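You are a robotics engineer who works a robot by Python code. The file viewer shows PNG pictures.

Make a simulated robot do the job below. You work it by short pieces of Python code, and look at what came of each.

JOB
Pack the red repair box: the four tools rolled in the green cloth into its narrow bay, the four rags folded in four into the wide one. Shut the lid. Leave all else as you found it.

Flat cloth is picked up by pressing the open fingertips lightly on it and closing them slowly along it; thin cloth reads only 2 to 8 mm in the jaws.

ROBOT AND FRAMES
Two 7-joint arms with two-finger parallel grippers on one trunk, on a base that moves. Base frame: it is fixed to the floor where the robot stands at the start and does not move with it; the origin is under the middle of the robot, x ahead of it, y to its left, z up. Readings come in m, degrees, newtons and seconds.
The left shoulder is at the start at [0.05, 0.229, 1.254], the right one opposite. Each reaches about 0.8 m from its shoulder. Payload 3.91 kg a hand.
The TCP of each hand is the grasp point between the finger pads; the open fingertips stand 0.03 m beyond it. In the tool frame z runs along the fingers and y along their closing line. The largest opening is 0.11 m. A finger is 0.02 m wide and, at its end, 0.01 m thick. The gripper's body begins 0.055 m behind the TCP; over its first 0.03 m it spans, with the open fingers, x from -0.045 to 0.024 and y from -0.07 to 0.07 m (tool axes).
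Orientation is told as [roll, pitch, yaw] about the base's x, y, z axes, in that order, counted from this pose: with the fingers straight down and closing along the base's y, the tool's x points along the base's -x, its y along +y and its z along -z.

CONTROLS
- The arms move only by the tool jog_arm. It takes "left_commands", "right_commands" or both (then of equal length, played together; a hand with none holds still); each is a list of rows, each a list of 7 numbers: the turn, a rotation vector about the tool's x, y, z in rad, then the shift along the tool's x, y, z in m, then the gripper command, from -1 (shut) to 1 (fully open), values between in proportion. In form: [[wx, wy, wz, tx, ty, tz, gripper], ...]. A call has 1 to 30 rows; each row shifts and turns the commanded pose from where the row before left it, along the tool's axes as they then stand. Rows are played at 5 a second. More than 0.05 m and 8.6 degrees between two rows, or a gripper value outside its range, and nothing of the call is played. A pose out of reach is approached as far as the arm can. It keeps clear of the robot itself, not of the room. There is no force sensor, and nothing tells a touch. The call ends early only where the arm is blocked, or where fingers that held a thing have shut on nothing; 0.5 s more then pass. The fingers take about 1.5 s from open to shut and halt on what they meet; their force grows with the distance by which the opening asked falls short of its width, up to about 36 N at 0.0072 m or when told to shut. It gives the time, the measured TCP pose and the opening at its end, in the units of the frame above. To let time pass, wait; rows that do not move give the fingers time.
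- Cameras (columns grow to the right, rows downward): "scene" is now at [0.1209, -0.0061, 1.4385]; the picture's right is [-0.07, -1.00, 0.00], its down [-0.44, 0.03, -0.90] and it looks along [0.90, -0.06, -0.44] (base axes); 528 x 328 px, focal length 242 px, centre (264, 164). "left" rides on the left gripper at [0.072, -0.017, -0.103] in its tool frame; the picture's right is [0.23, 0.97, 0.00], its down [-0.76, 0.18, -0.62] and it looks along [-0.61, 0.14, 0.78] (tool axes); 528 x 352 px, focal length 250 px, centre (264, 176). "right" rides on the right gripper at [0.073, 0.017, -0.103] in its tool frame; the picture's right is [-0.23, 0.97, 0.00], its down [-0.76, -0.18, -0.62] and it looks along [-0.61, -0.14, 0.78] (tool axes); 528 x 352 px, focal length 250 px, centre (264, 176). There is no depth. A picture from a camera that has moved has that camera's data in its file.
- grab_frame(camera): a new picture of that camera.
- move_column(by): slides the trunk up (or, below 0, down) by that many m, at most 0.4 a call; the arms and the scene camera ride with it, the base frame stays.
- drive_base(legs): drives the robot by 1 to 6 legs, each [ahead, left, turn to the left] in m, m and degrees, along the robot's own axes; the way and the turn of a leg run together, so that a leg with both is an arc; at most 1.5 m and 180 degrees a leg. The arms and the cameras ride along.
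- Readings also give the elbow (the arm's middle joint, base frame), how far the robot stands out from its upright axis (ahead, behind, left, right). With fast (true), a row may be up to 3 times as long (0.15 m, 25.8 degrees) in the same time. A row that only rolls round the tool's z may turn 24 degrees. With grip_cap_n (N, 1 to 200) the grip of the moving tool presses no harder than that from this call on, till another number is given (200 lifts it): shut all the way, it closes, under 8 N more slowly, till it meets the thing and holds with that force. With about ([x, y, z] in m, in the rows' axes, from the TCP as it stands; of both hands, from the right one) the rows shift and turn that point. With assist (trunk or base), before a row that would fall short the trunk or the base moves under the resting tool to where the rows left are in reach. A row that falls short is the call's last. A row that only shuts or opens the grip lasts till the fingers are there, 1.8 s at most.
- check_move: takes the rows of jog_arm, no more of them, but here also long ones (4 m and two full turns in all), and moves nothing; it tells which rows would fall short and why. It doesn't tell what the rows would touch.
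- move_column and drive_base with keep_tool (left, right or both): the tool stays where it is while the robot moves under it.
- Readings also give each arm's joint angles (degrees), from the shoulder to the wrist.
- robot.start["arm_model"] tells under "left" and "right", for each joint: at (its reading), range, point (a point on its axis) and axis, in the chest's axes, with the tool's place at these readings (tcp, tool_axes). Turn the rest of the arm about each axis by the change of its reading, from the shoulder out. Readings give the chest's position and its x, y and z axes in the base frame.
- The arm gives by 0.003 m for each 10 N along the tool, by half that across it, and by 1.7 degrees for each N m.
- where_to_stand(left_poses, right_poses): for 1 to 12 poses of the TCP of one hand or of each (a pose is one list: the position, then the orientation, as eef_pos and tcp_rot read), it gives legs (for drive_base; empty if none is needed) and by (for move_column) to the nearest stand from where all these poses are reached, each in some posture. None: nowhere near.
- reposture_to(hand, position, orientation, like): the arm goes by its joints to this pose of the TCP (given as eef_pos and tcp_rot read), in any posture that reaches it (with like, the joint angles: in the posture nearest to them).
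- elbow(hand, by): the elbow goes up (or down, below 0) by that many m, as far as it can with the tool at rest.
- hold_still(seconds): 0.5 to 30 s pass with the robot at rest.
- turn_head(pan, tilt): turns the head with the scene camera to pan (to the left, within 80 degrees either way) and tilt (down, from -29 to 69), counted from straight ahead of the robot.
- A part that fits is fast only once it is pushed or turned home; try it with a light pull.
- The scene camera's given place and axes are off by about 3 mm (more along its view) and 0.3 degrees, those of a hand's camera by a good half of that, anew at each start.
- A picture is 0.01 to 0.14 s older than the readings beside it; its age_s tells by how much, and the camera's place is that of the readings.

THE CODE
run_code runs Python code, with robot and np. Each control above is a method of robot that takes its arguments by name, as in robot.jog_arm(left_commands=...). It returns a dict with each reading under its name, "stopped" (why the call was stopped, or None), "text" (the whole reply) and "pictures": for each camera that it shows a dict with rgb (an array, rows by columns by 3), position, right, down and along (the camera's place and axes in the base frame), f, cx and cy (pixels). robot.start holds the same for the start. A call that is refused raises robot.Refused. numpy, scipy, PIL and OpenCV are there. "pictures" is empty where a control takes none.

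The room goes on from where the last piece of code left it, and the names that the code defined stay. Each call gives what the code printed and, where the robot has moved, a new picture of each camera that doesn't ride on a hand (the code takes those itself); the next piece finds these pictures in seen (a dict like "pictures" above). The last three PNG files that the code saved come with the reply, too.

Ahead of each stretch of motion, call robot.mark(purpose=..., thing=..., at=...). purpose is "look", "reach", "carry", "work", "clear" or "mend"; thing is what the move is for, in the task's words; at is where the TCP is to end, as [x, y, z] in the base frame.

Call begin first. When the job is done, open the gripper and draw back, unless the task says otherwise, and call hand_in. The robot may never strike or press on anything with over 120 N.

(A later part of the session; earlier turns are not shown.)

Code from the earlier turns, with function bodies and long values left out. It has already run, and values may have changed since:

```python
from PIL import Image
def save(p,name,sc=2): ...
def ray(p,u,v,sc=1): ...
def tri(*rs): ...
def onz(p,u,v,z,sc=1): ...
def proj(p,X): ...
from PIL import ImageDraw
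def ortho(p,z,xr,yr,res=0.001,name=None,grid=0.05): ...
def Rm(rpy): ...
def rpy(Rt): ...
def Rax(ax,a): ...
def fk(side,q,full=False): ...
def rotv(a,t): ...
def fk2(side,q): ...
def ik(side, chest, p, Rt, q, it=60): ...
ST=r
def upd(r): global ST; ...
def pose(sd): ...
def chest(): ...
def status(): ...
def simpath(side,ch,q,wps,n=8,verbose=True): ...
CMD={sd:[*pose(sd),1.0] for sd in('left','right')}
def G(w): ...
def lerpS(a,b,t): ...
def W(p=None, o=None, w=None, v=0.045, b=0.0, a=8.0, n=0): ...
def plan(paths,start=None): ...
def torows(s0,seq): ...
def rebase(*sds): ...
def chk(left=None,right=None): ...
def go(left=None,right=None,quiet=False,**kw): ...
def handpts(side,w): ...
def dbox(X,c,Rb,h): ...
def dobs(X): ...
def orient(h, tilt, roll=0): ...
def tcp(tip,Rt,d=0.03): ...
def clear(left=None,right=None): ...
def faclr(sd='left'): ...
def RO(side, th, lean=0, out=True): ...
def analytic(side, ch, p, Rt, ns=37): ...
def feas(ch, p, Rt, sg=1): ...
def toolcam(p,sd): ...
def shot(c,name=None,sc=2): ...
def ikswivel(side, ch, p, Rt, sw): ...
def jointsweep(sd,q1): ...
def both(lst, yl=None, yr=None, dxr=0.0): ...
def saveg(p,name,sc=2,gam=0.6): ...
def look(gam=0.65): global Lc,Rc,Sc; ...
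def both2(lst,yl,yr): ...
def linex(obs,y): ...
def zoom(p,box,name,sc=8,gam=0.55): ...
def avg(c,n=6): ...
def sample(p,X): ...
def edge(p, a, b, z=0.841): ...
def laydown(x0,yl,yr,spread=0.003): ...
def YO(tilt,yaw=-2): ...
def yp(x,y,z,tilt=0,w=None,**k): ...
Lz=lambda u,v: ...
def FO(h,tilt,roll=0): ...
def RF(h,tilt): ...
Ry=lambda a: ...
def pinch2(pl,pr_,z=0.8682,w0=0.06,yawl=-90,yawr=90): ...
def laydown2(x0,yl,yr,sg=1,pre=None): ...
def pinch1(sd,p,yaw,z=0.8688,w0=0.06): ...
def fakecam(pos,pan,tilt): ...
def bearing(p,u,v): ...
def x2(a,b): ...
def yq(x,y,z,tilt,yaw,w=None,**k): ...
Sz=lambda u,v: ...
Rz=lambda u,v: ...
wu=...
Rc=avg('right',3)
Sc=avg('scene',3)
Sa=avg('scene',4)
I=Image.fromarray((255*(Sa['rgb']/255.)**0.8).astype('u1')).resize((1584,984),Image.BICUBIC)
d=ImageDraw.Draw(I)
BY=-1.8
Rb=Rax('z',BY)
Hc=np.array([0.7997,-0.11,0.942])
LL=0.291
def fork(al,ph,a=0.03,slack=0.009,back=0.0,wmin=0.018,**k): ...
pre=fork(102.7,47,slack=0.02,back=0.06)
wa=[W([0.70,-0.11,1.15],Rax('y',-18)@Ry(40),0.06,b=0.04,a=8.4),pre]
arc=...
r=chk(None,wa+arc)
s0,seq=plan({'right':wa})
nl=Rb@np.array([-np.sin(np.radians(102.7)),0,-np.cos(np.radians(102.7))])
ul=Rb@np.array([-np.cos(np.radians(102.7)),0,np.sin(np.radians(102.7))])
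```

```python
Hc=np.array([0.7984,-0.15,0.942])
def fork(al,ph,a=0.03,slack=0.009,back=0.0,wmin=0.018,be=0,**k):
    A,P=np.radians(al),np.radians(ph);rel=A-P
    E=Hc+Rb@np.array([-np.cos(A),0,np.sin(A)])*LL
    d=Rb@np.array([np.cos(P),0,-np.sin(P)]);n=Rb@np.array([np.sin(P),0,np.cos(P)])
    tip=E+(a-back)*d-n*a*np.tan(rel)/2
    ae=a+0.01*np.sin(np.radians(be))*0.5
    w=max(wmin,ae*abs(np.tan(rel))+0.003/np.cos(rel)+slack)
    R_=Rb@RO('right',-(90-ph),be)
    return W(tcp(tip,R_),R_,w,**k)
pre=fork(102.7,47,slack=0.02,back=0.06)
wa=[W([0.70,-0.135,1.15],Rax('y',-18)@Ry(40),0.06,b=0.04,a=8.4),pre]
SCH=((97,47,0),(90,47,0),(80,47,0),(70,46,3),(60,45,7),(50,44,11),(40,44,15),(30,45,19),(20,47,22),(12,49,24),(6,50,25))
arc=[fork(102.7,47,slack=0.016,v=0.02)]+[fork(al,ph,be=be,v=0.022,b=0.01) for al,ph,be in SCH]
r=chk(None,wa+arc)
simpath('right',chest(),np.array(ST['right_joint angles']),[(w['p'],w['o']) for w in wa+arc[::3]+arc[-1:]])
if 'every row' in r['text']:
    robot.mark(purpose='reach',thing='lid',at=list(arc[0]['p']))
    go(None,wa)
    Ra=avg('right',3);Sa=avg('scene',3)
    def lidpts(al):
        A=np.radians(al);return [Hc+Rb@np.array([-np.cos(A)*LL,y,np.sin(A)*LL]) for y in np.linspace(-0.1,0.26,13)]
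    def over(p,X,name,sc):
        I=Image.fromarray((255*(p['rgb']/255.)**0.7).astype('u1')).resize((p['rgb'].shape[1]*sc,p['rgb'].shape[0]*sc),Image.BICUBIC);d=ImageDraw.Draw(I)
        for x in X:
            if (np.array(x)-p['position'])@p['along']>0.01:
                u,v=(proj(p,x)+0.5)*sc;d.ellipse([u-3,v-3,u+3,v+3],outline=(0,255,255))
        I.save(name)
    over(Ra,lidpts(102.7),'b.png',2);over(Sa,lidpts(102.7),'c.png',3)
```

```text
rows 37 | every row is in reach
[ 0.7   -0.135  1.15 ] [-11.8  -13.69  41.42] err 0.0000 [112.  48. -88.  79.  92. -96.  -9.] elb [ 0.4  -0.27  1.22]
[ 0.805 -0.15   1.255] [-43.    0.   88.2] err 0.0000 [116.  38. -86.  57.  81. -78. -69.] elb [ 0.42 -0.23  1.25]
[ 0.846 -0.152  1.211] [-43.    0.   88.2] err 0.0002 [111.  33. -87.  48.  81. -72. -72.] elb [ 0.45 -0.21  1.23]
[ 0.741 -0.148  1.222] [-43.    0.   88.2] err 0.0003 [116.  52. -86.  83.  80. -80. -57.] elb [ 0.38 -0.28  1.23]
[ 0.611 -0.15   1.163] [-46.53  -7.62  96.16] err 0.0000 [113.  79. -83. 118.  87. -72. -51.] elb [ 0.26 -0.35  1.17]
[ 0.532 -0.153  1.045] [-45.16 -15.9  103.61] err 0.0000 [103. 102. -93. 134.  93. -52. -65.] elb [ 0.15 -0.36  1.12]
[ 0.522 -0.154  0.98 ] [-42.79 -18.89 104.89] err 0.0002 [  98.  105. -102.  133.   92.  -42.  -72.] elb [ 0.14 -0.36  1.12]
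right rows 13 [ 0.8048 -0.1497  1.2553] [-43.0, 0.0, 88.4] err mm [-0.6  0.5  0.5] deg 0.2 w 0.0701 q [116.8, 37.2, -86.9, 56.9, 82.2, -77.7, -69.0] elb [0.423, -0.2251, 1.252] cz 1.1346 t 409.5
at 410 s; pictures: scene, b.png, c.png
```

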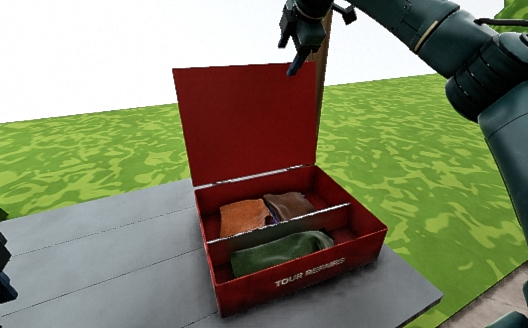

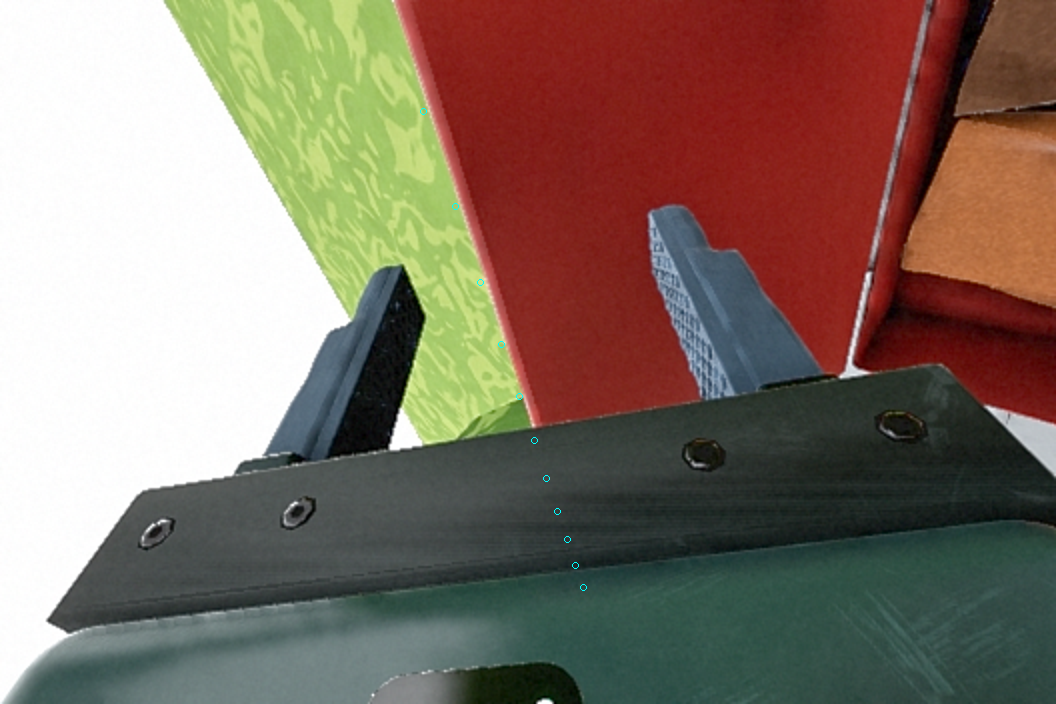

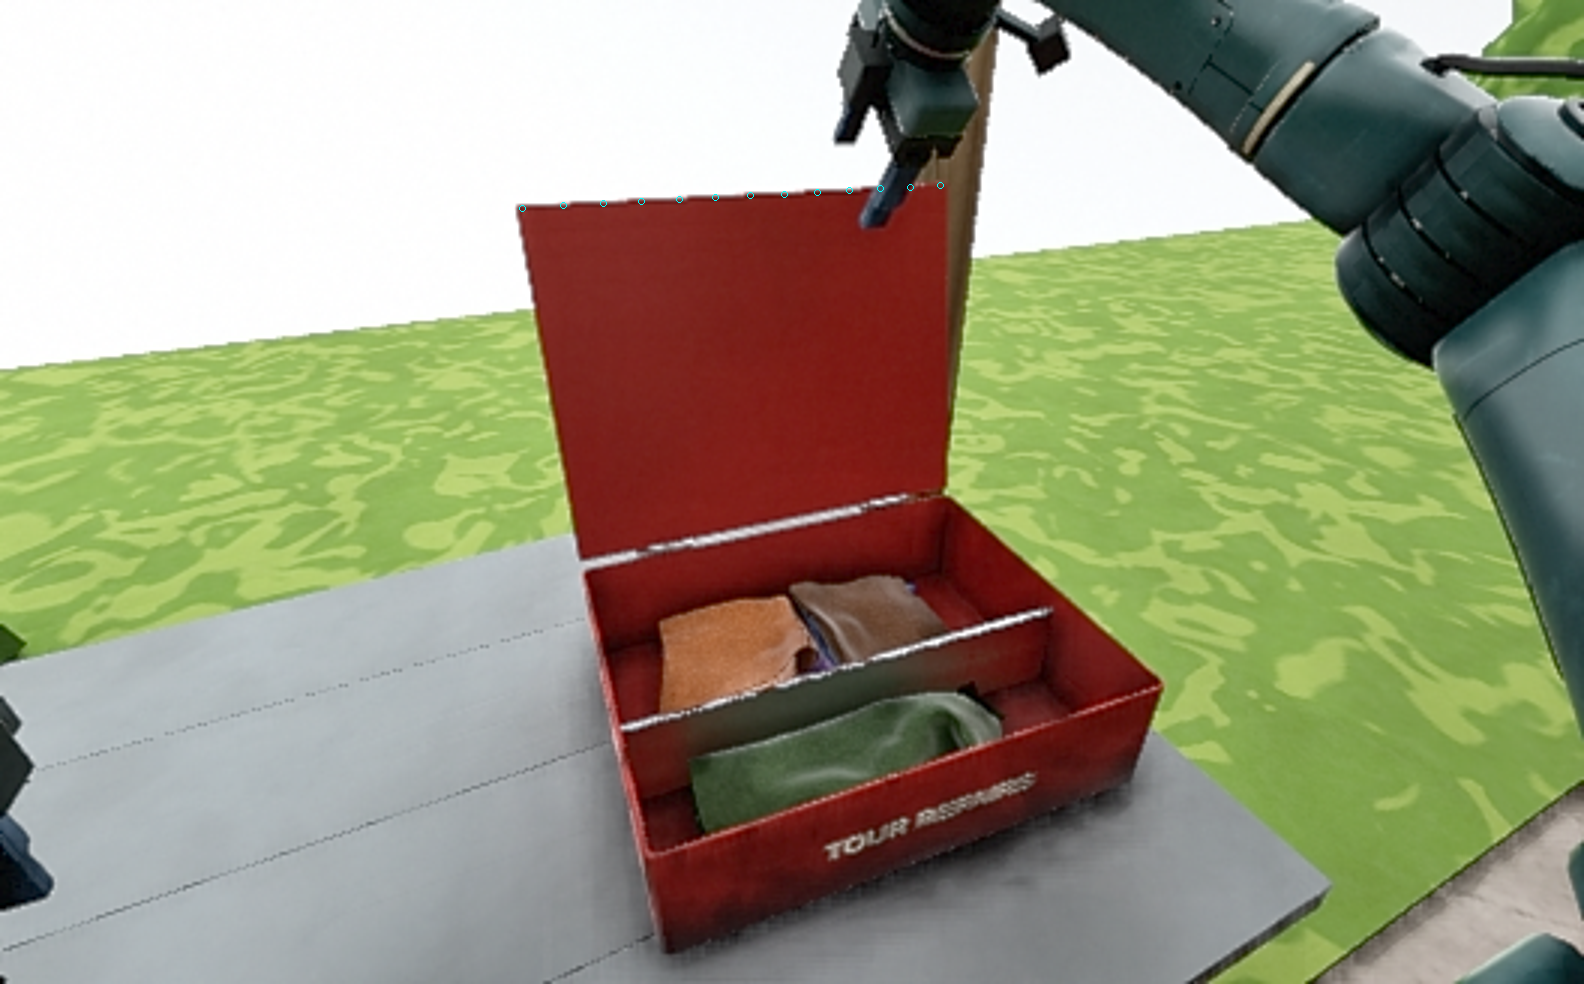

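```python
def plane(p,a,b,sc):
    o,d1=ray(p,*a,sc);_,d2=ray(p,*b,sc);n=np.cross(d1,d2);return n/np.linalg.norm(n),o
n1,o1=plane(Ra,(398,0),(536,420),2);n2,o2=plane(Sa,(519,207),(850,189),3)
Ex=np.linalg.solve(np.array([n1,n2,[0,1,0]]),[n1@o1,n2@o2,-0.152]);print(Ex)
Hc=np.array([0.797,-0.15,0.942]);v=Ex-Hc;LL=float(np.hypot(v[0],v[2]));a0=np.degrees(np.arctan2(v[2],-v[0]));print(LL,a0)
if abs(LL-0.291)<0.008 and abs(a0-102.5)<2.5:
    robot.mark(purpose='work',thing='lid',at=[0.72,-0.148,1.22])
    go(None,[fork(a0,47,slack=0.016,v=0.018)]+[fork(al,ph,be=be,v=0.016,b=0.008) for al,ph,be in ((97,47,0),(90,47,0),(82,47,0),(76,47,1))])
Ra=avg('right',2);Sa=avg('scene',2)
over(Ra,lidpts(76),'b.png',2);over(Sa,lidpts(76)+[[0.515,0.12,0.94],[0.504,-0.244,0.94]],'c.png',3)
```

```text
[ 0.85329123 -0.152       1.22791196]
0.2914006677594007 101.1381123001738
right rows 11 [ 0.7201 -0.1485  1.2188] [-43.0, -0.7, 88.7] err mm [-0.3 -0.4 -0.3] deg 0.2 w 0.0288 q [116.4, 54.8, -86.0, 88.5, 80.7, -80.2, -54.8] elb [0.3651, -0.2951, 1.223] cz 1.1354 t 412.2
at 412 s; pictures: scene, b.png, c.png
```

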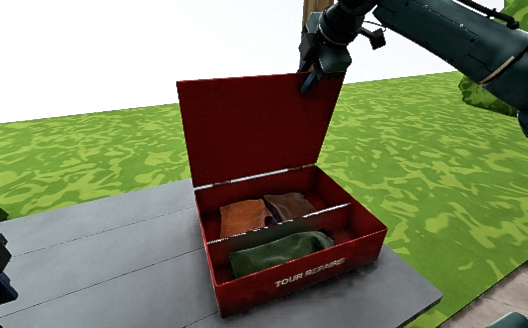

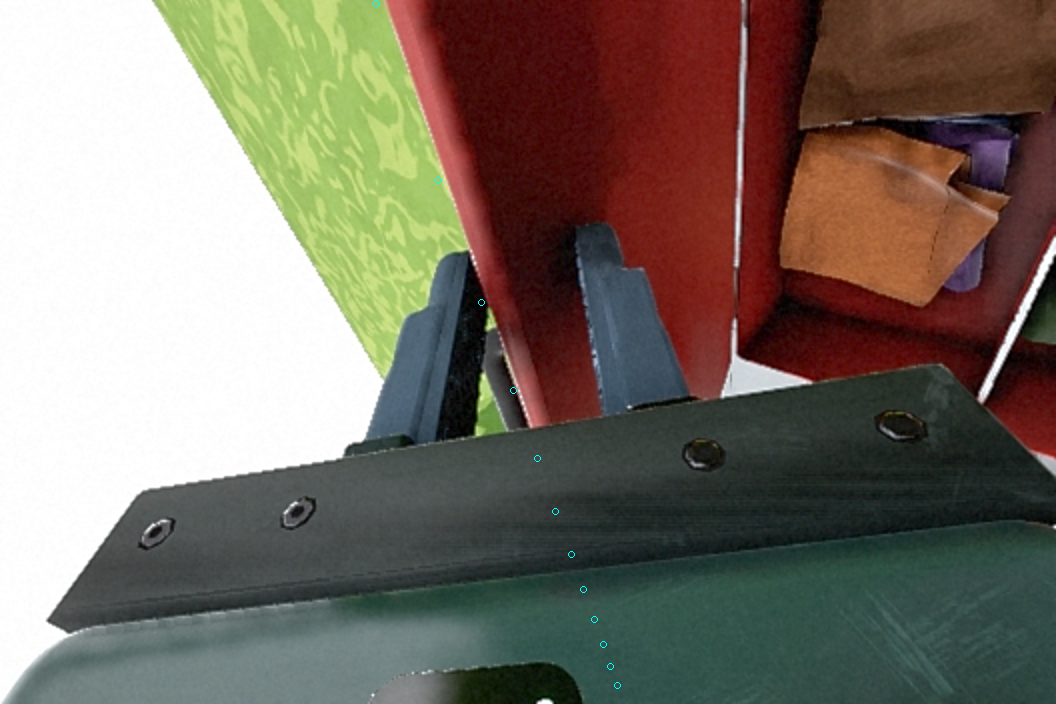

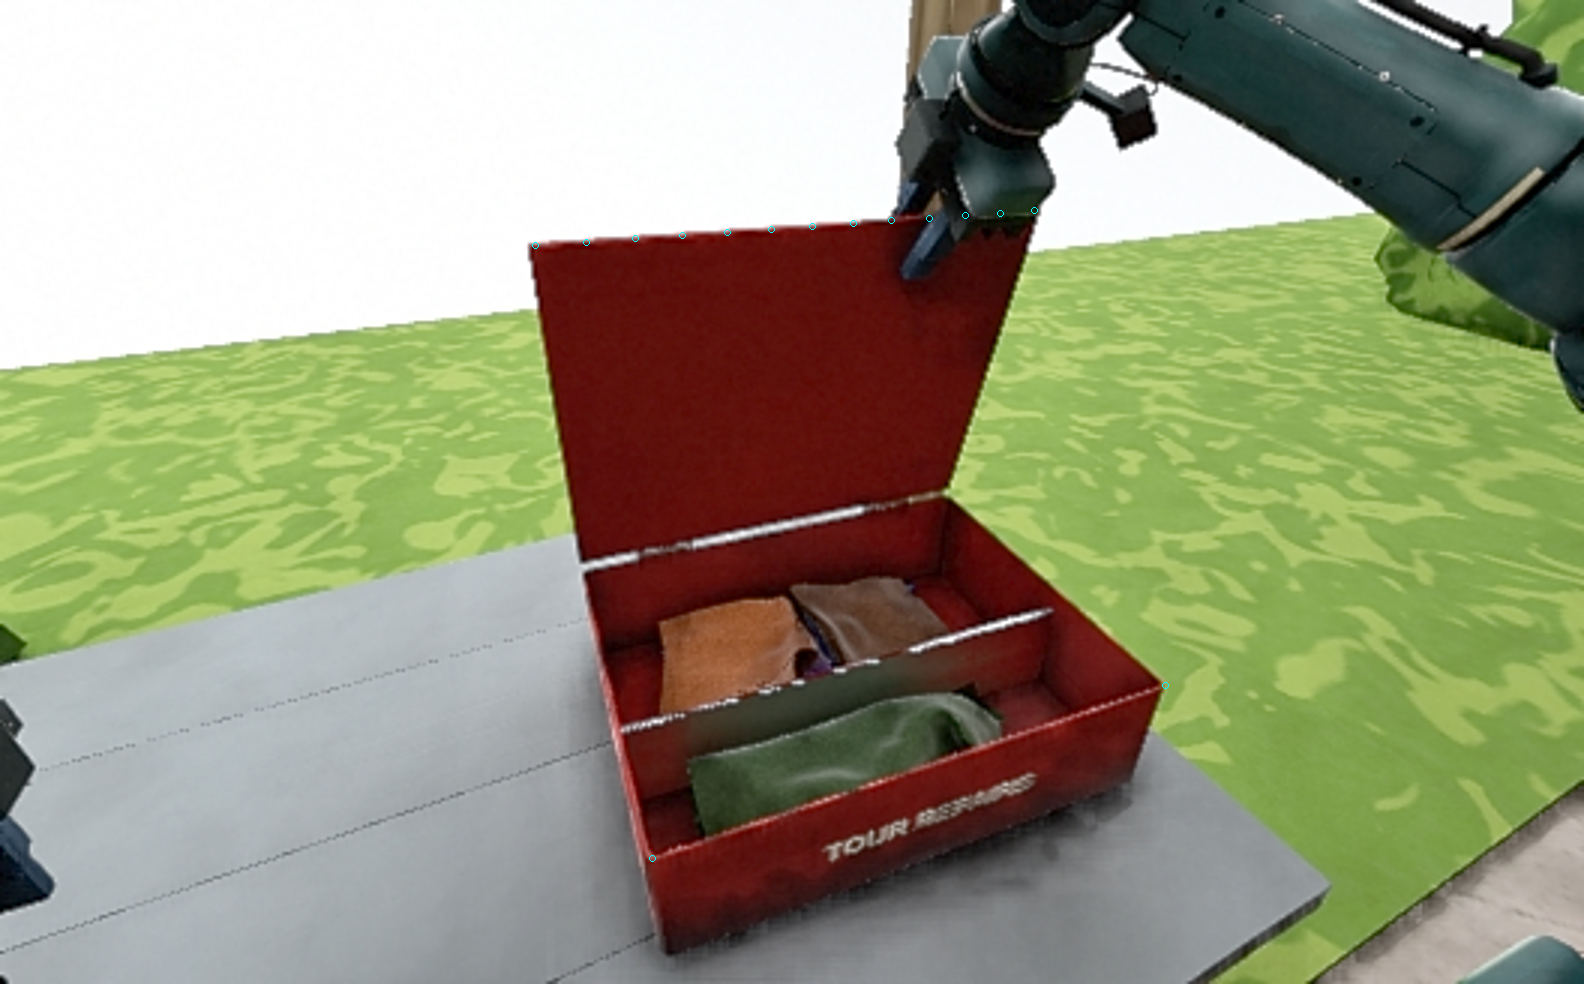

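```python
arc=[fork(al,ph,a=a_,be=be,slack=0.011,wmin=0.02,v=0.024,b=0.01) for al,ph,be,a_ in ((68,46,3,0.03),(60,45,7,0.03),(50,44,11,0.03),(40,44,15,0.03),(30,45,19,0.03),(20,46,22,0.028),(13,47,24,0.026),(8,48,25,0.024))]
r=chk(None,arc)
if 'every row' in r['text']:
    robot.mark(purpose='work',thing='lid',at=list(arc[-1]['p']))
    go(None,arc)
Ra=avg('right',2);Sa=avg('scene',2)
over(Ra,lidpts(8)+[Hc+Rb@np.array([-0.291,y,-0.002]) for y in np.linspace(-0.1,0.26,13)],'b.png',2);over(Sa,lidpts(8)+[[0.515,0.12,0.94],[0.504,-0.244,0.94]],'c.png',3)
```

```text
rows 14 | every row is in reach
STOPPED stopped in row 11 (right hand): the arm was blocked; the commanded pose is now the measured one
clock: 414.9
left_eef_pos: [0.5853, 0.4259, 0.9715]
left_tcp_rot: [-0.7, 0.1, -90.0]
left_grip_width: 0.0403
left_joint angles: [119.4, 52.4, -121.1, 109.5, 104.5, -78.2, -39.0]
left_elbow: [0.382, 0.641, 1.2231]
right_eef_pos: [0.5557, -0.1413, 1.0832]
right_tcp_rot: [-46.2, -13.1, 102.9]
right_grip_width: 0.0273
right_joint angles: [104.4, 96.0, -85.5, 132.1, 91.2, -58.0, -58.4]
right_elbow: [0.181, -0.361, 1.131]
right joints allow a turn about the tool's z of: [230.0, -110.0]
trunk travel left (down, up): [-0.353, 0.15]
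robot x, y, heading: [0.1483, 0.1805, -0.3]
stands out: [0.49, 0.3, 0.54, 0.6]
chest position: [0.1526, 0.1795, 1.1327]
chest axes: [[1.0, -0.0066, -0.0061], [0.0066, 1.0, -0.0015], [0.0062, 0.0015, 1.0]]
head pan, tilt: [-22.0, 29.9]
stopped in row 11 (right hand): the arm was blocked; the commanded pose is now the measured one
at 415 s; pictures: scene, b.png, c.png
```

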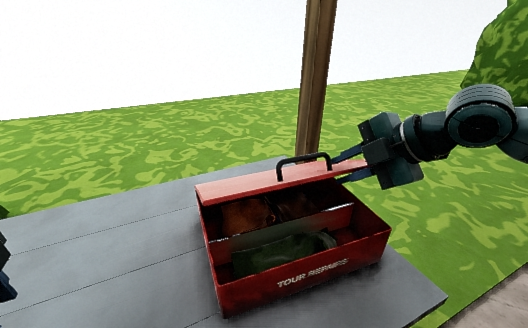

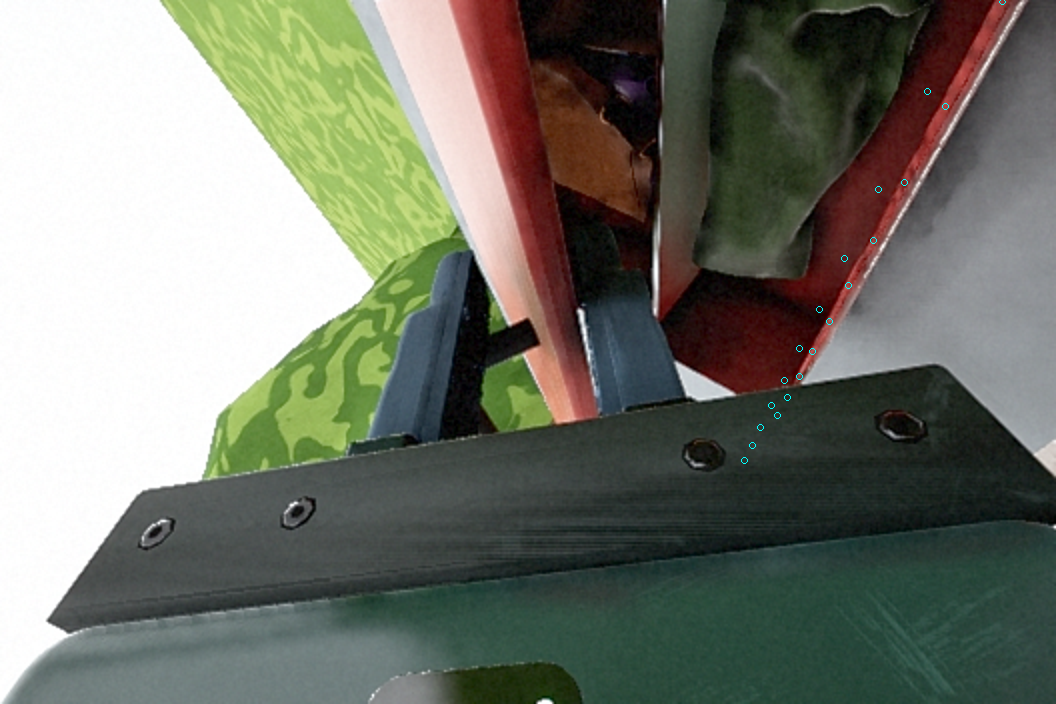

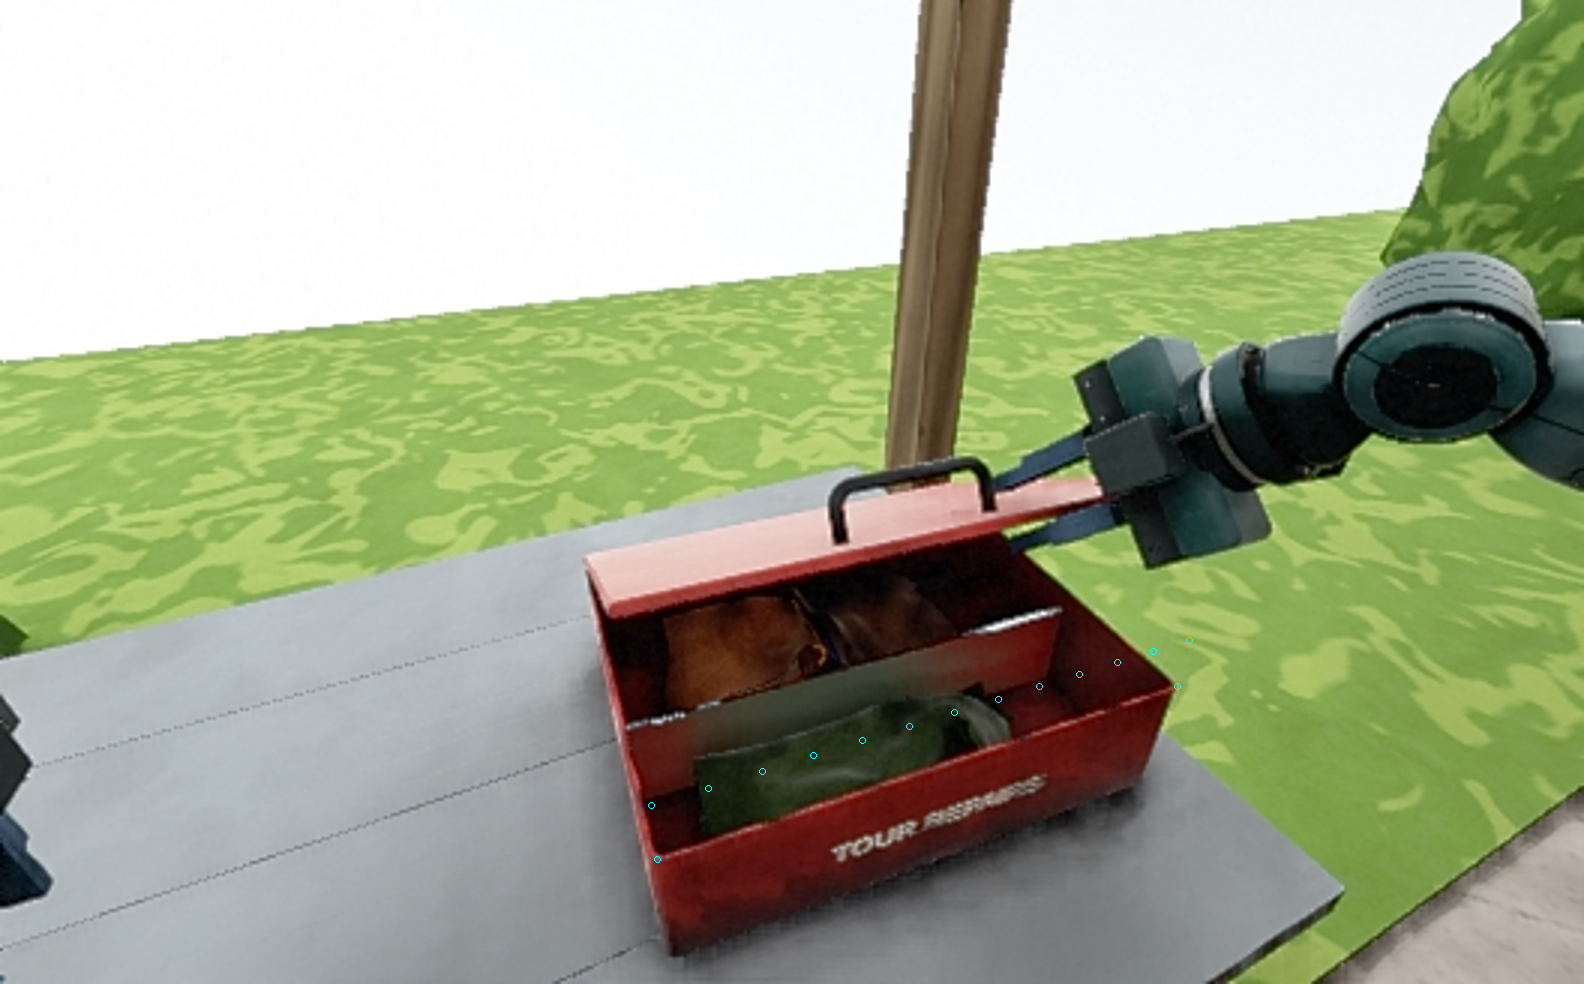

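```python
g=robot.grab_frame(camera='scene');print(g['text'])
robot.mark(purpose='look',thing='right elbow',at=list(pose('right')[0]))
r=robot.turn_head(pan=-78,tilt=22);upd(r);print(r['text'])
S2=avg('scene',3);saveg(S2,'c.png',3,0.6)
```

```text
taken
clock: 416.5
left_eef_pos: [0.5841, 0.4257, 0.9725]
left_tcp_rot: [-0.6, 0.1, -90.0]
left_grip_width: 0.0403
left_joint angles: [119.3, 52.4, -121.1, 109.4, 104.5, -78.2, -39.0]
left_elbow: [0.382, 0.641, 1.2231]
right_eef_pos: [0.5548, -0.1401, 1.083]
right_tcp_rot: [-46.2, -12.8, 103.1]
right_grip_width: 0.0273
right_joint angles: [104.3, 95.8, -85.5, 132.3, 90.9, -58.0, -58.3]
right_elbow: [0.1821, -0.3618, 1.1321]
trunk travel left (down, up): [-0.353, 0.15]
robot x, y, heading: [0.1483, 0.1803, -0.3]
stands out: [0.49, 0.3, 0.54, 0.6]
chest position: [0.1513, 0.1791, 1.1329]
chest axes: [[1.0, -0.0065, -0.0046], [0.0065, 1.0, -0.0013], [0.0047, 0.0013, 1.0]]
head pan, tilt: [-78.1, 22.0]
at 416 s; pictures: scene, c.png
```

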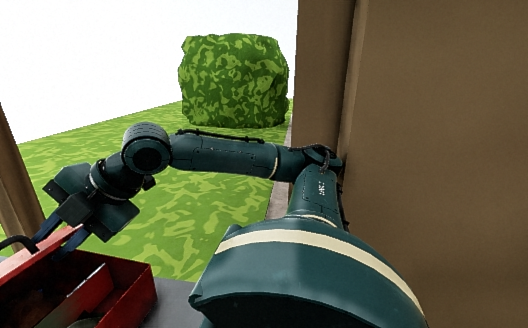

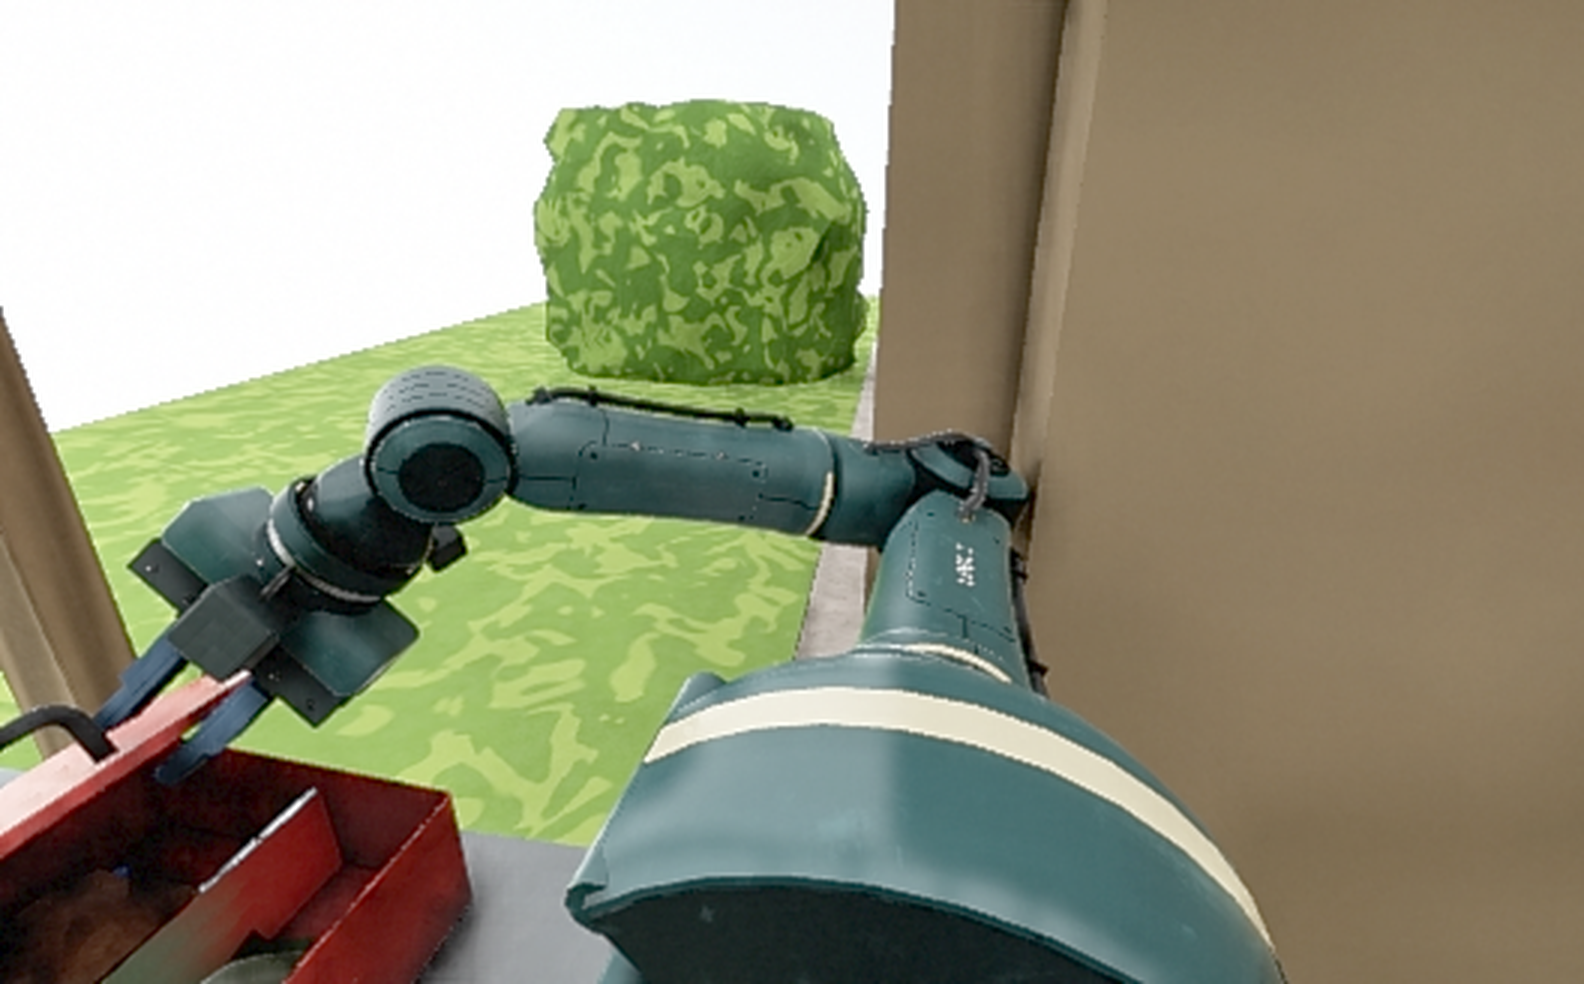

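```python
rebase();CMD['right'][2]=G(0.027)
Hc=np.array([0.797,-0.145,0.942])
w1=[fork(34,45,be=2,slack=0.014,wmin=0.027,v=0.012,a_=None) if False else fork(34,45,be=2,slack=0.014,wmin=0.027,v=0.012)]
w1[0]['a']=4
print(w1[0]['p'],w1[0]['w'])
simpath('right',chest(),np.array(ST['right_joint angles']),[(w['p'],w['o']) for w in w1],n=4)
r=chk(None,w1)
if 'every row' in r['text']:
    robot.mark(purpose='mend',thing='lid',at=list(w1[0]['p']))
    go(None,w1)
print(ST['chest axes'],ST['chest position'],ST['right_elbow'])
S2=avg('scene',2);saveg(S2,'c.png',3,0.6);Ra=shot('right');saveg(Ra,'b.png',2,0.6)
```

```text
[ 0.55757783 -0.13852336  1.10699798] 0.027
[ 0.558 -0.139  1.107] [-45.02  -1.41  89.61] err 0.0000 [107.  86. -81. 136.  75. -78. -37.] elb [ 0.24 -0.36  1.15]
rows 5 | every row is in reach
right rows 5 [ 0.5532 -0.1412  1.1088] [-45.5, -1.8, 89.2] err mm [-4.4 -2.7  1.8] deg 0.8 w 0.0273 q [106.8, 86.3, -80.4, 136.4, 75.3, -77.6, -37.0] elb [0.231, -0.36, 1.148] cz 1.133 t 418.0
[[1.0, -0.0067, 0.0001], [0.0067, 1.0, 0.0], [-0.0001, 0.0, 1.0]] [0.1472, 0.1781, 1.133] [0.231, -0.36, 1.148]
at 418 s; pictures: scene, c.png, b.png
```

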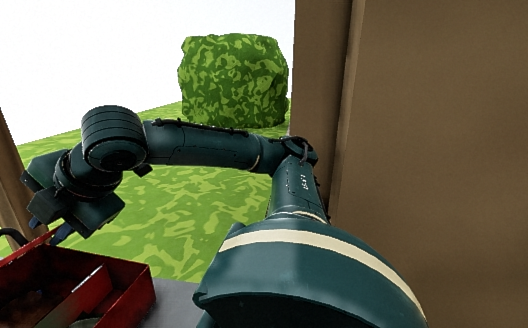

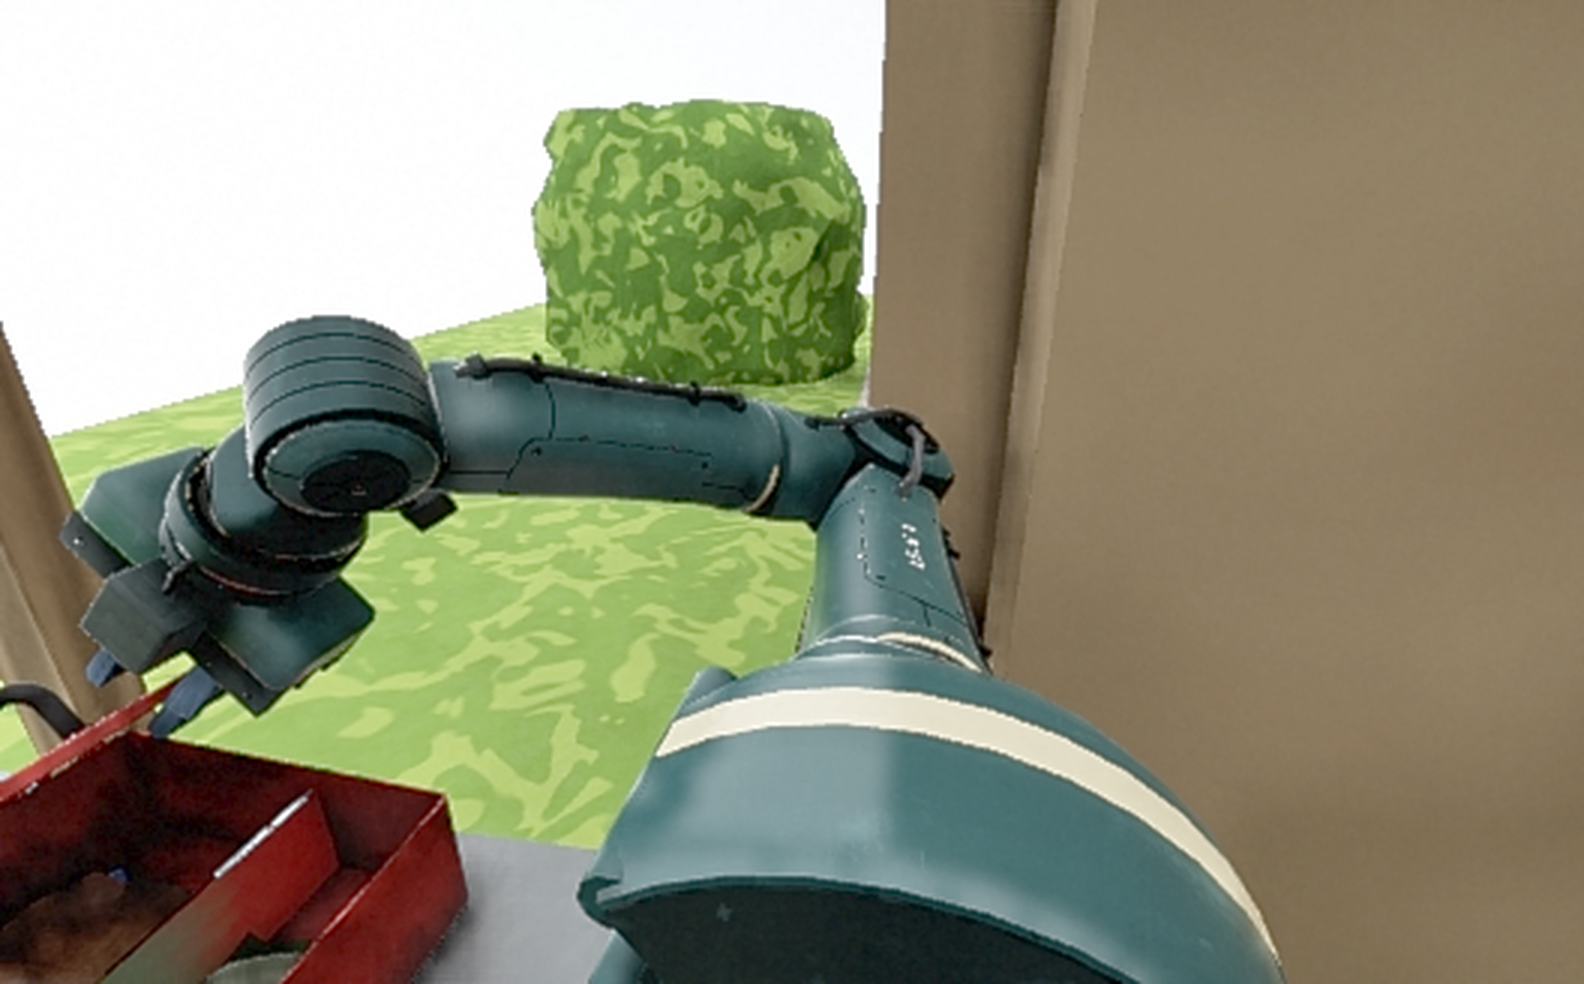

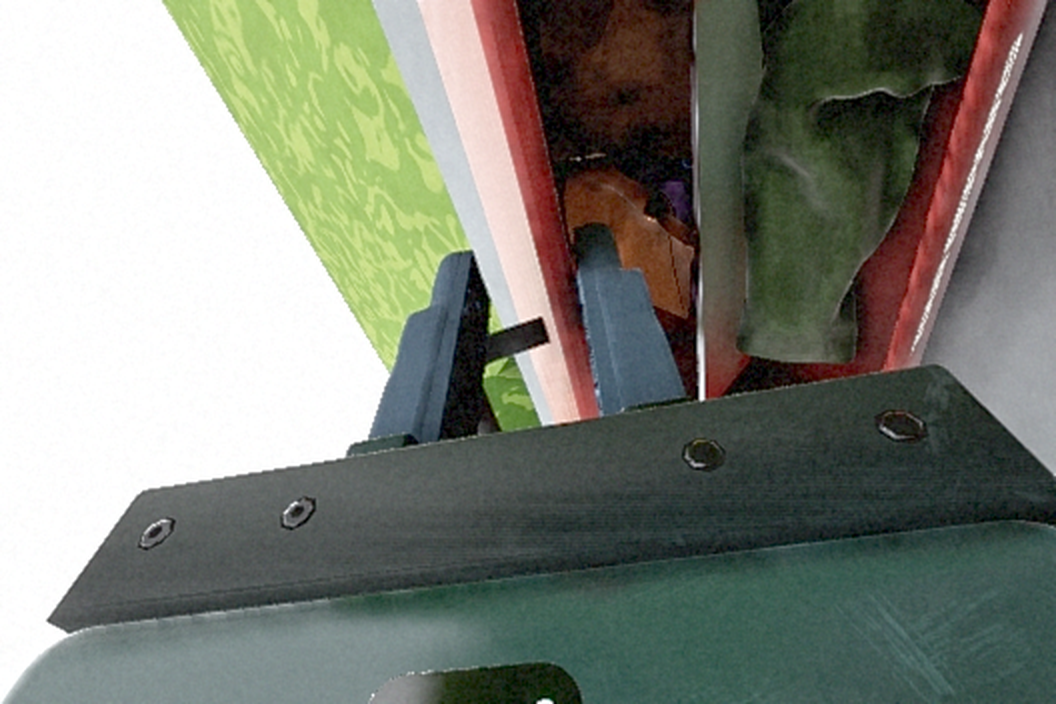

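```python
rebase()
print(pose('right')[0])
Hc=np.array([0.797,-0.149,0.942])
arc=[fork(al,ph,a=a_,be=0,slack=0.012,wmin=0.027,v=0.016,b=0.008) for al,ph,a_ in ((29,48,0.03),(22,53,0.028),(15,58,0.025),(9,61,0.022))]
fin=[fork(4.5,62,a=0.012,slack=0.026,v=0.008)]
print([(w['p'].round(3),round(w['w'],3)) for w in arc+fin])
simpath('right',chest(),np.array(ST['right_joint angles']),[(w['p'],w['o']) for w in arc+fin],n=4)
r=chk(None,arc+fin)
# handle position from the last front picture and the hand camera
print('handle post',tri(ray(Ra,540,330,2),ray(S2,88,738,3)))
```

```text
[ 0.5532 -0.1412  1.1088]
[(array([ 0.546, -0.141,  1.087]), 0.027), (array([ 0.532, -0.141,  1.058]), np.float64(0.032)), (array([ 0.523, -0.14 ,  1.028]), np.float64(0.039)), (array([ 0.518, -0.14 ,  1.001]), np.float64(0.045)), (array([ 0.507, -0.14 ,  0.985]), np.float64(0.05))]
[ 0.546 -0.141  1.087] [-42.    0.   88.2] err 0.0001 [105.  86. -82. 138.  74. -80. -36.] elb [ 0.23 -0.36  1.15]
[ 0.532 -0.141  1.058] [-37.    0.   88.2] err 0.0001 [103.  87. -84. 139.  75. -80. -35.] elb [ 0.23 -0.36  1.14]
[ 0.523 -0.14   1.028] [-32.   -0.   88.2] err 0.0001 [101.  88. -87. 140.  75. -80. -35.] elb [ 0.23 -0.36  1.14]
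[ 0.518 -0.14   1.001] [-29.    0.   88.2] err 0.0001 [ 98.  88. -89. 140.  73. -78. -35.] elb [ 0.23 -0.36  1.14]
[ 0.507 -0.14   0.985] [-28.   -0.   88.2] err 0.0027 [ 96.  89. -91. 141.  72. -77. -34.] elb [ 0.22 -0.36  1.14]
rows 10 | every row is in reach
handle post (array([ 0.577 , -0.1155,  1.0875]), [0.0006, 0.0006])
at 418 s; pictures: scene
```

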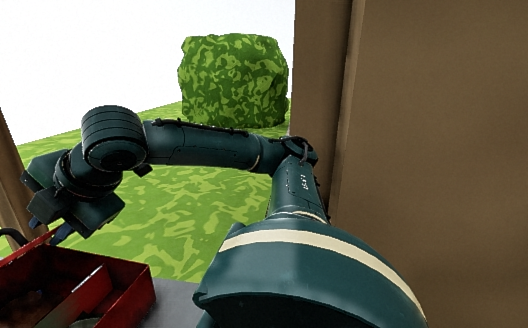

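```python
r=robot.turn_head(pan=-32,tilt=42);upd(r)
robot.mark(purpose='work',thing='lid',at=list(arc[-1]['p']))
ok=go(None,arc)
print(ST['chest axes'])
Ra=avg('right',2);Sa=avg('scene',2)
over(Ra,lidpts(9)+[Hc+Rb@np.array([-0.291,y,-0.002]) for y in np.linspace(-0.1,0.26,13)],'b.png',2);over(Sa,lidpts(9)+[[0.515,0.12,0.94],[0.504,-0.244,0.94]],'c.png',3)
```

```text
right rows 8 [ 0.5173 -0.1403  1.0015] [-28.8, 0.0, 88.3] err mm [-0.5 -0.1  0.1] deg 0.2 w 0.0456 q [95.5, 87.6, -86.8, 139.6, 73.5, -78.5, -35.1] elb [0.2257, -0.3599, 1.137] cz 1.133 t 421.5
[[1.0, -0.0068, 0.0001], [0.0068, 1.0, 0.0002], [-0.0001, -0.0002, 1.0]]
at 422 s; pictures: scene, b.png, c.png
```

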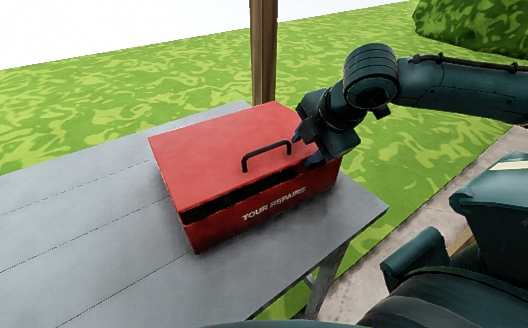

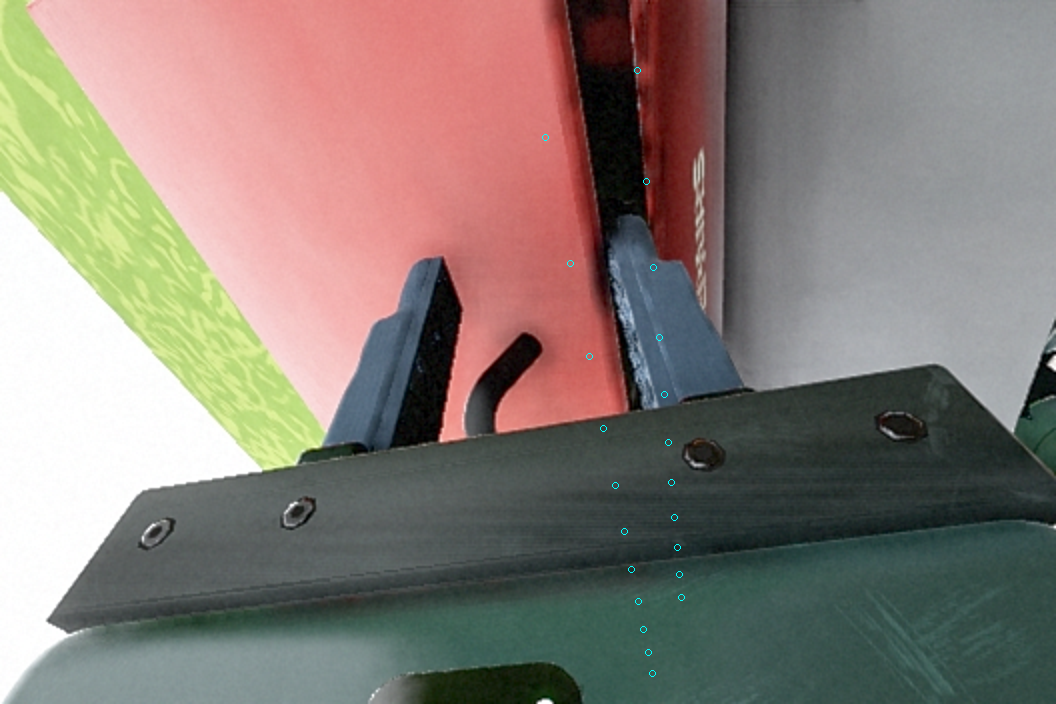

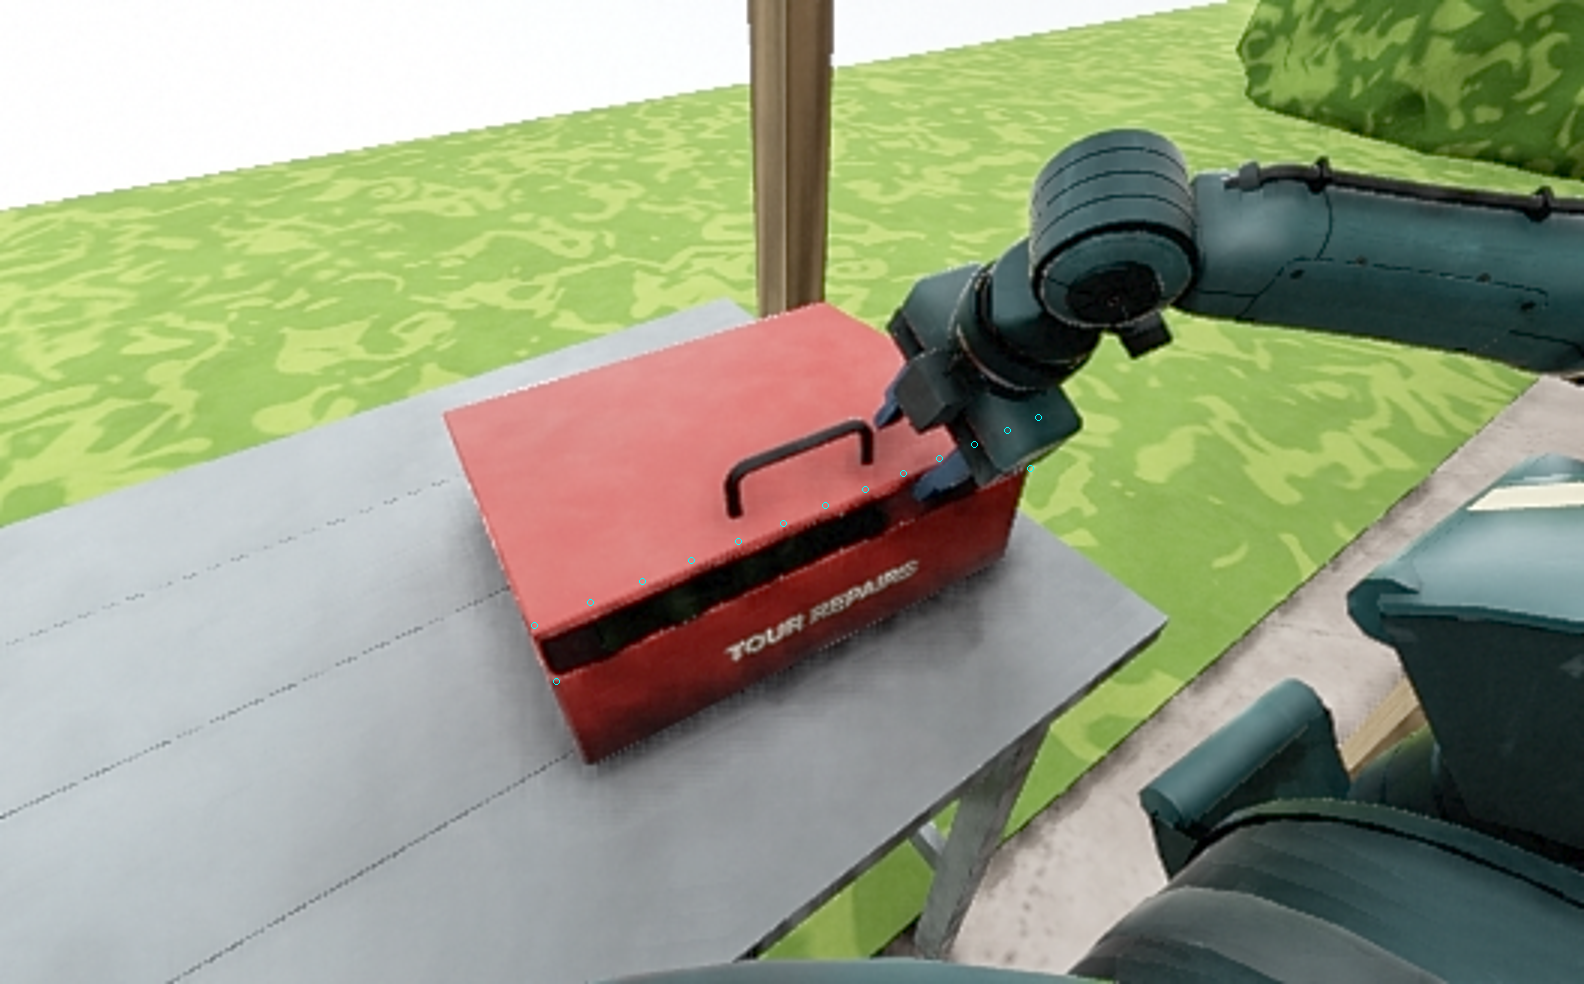

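```python
def lowtip(x,z,ph,w,**k):
    P=np.radians(ph);n=Rb@np.array([np.sin(P),0,np.cos(P)]);R_=Rb@RO('right',-(90-ph))
    return W(tcp(np.array([x,-0.1405,z])+n*w/2,R_),R_,w,**k)
fin=[lowtip(0.5085,0.9515,63,0.0456,v=0.005,b=0.002),lowtip(0.494,0.950,68,0.0456,v=0.005)]
simpath('right',chest(),np.array(ST['right_joint angles']),[(w['p'],w['o']) for w in fin],n=4)
r=chk(None,fin)
if 'every row' in r['text']:
    robot.mark(purpose='work',thing='lid',at=list(fin[-1]['p']))
    go(None,fin)
Ra=avg('right',3);Sa=avg('scene',3)
saveg(Ra,'b.png',2,0.8);zoom(Sa,(135,85,375,270),'c.png',6,0.8)
```

```text
[ 0.515 -0.141  0.989] [-27.    0.   88.2] err 0.0000 [ 94.  87. -88. 139.  73. -78. -35.] elb [ 0.23 -0.36  1.14]
[ 0.504 -0.141  0.986] [-22.    0.   88.2] err 0.0001 [ 95.  87. -88. 138.  78. -81. -36.] elb [ 0.23 -0.36  1.14]
rows 5 | every row is in reach
right rows 5 [ 0.5036 -0.1409  0.9874] [-21.7, -0.1, 88.4] err mm [-0.3 -0.1  1. ] deg 0.4 w 0.0453 q [94.4, 86.7, -86.9, 138.1, 78.5, -81.7, -36.6] elb [0.231, -0.36, 1.1369] cz 1.133 t 422.9
at 423 s; pictures: scene, b.png, c.png
```

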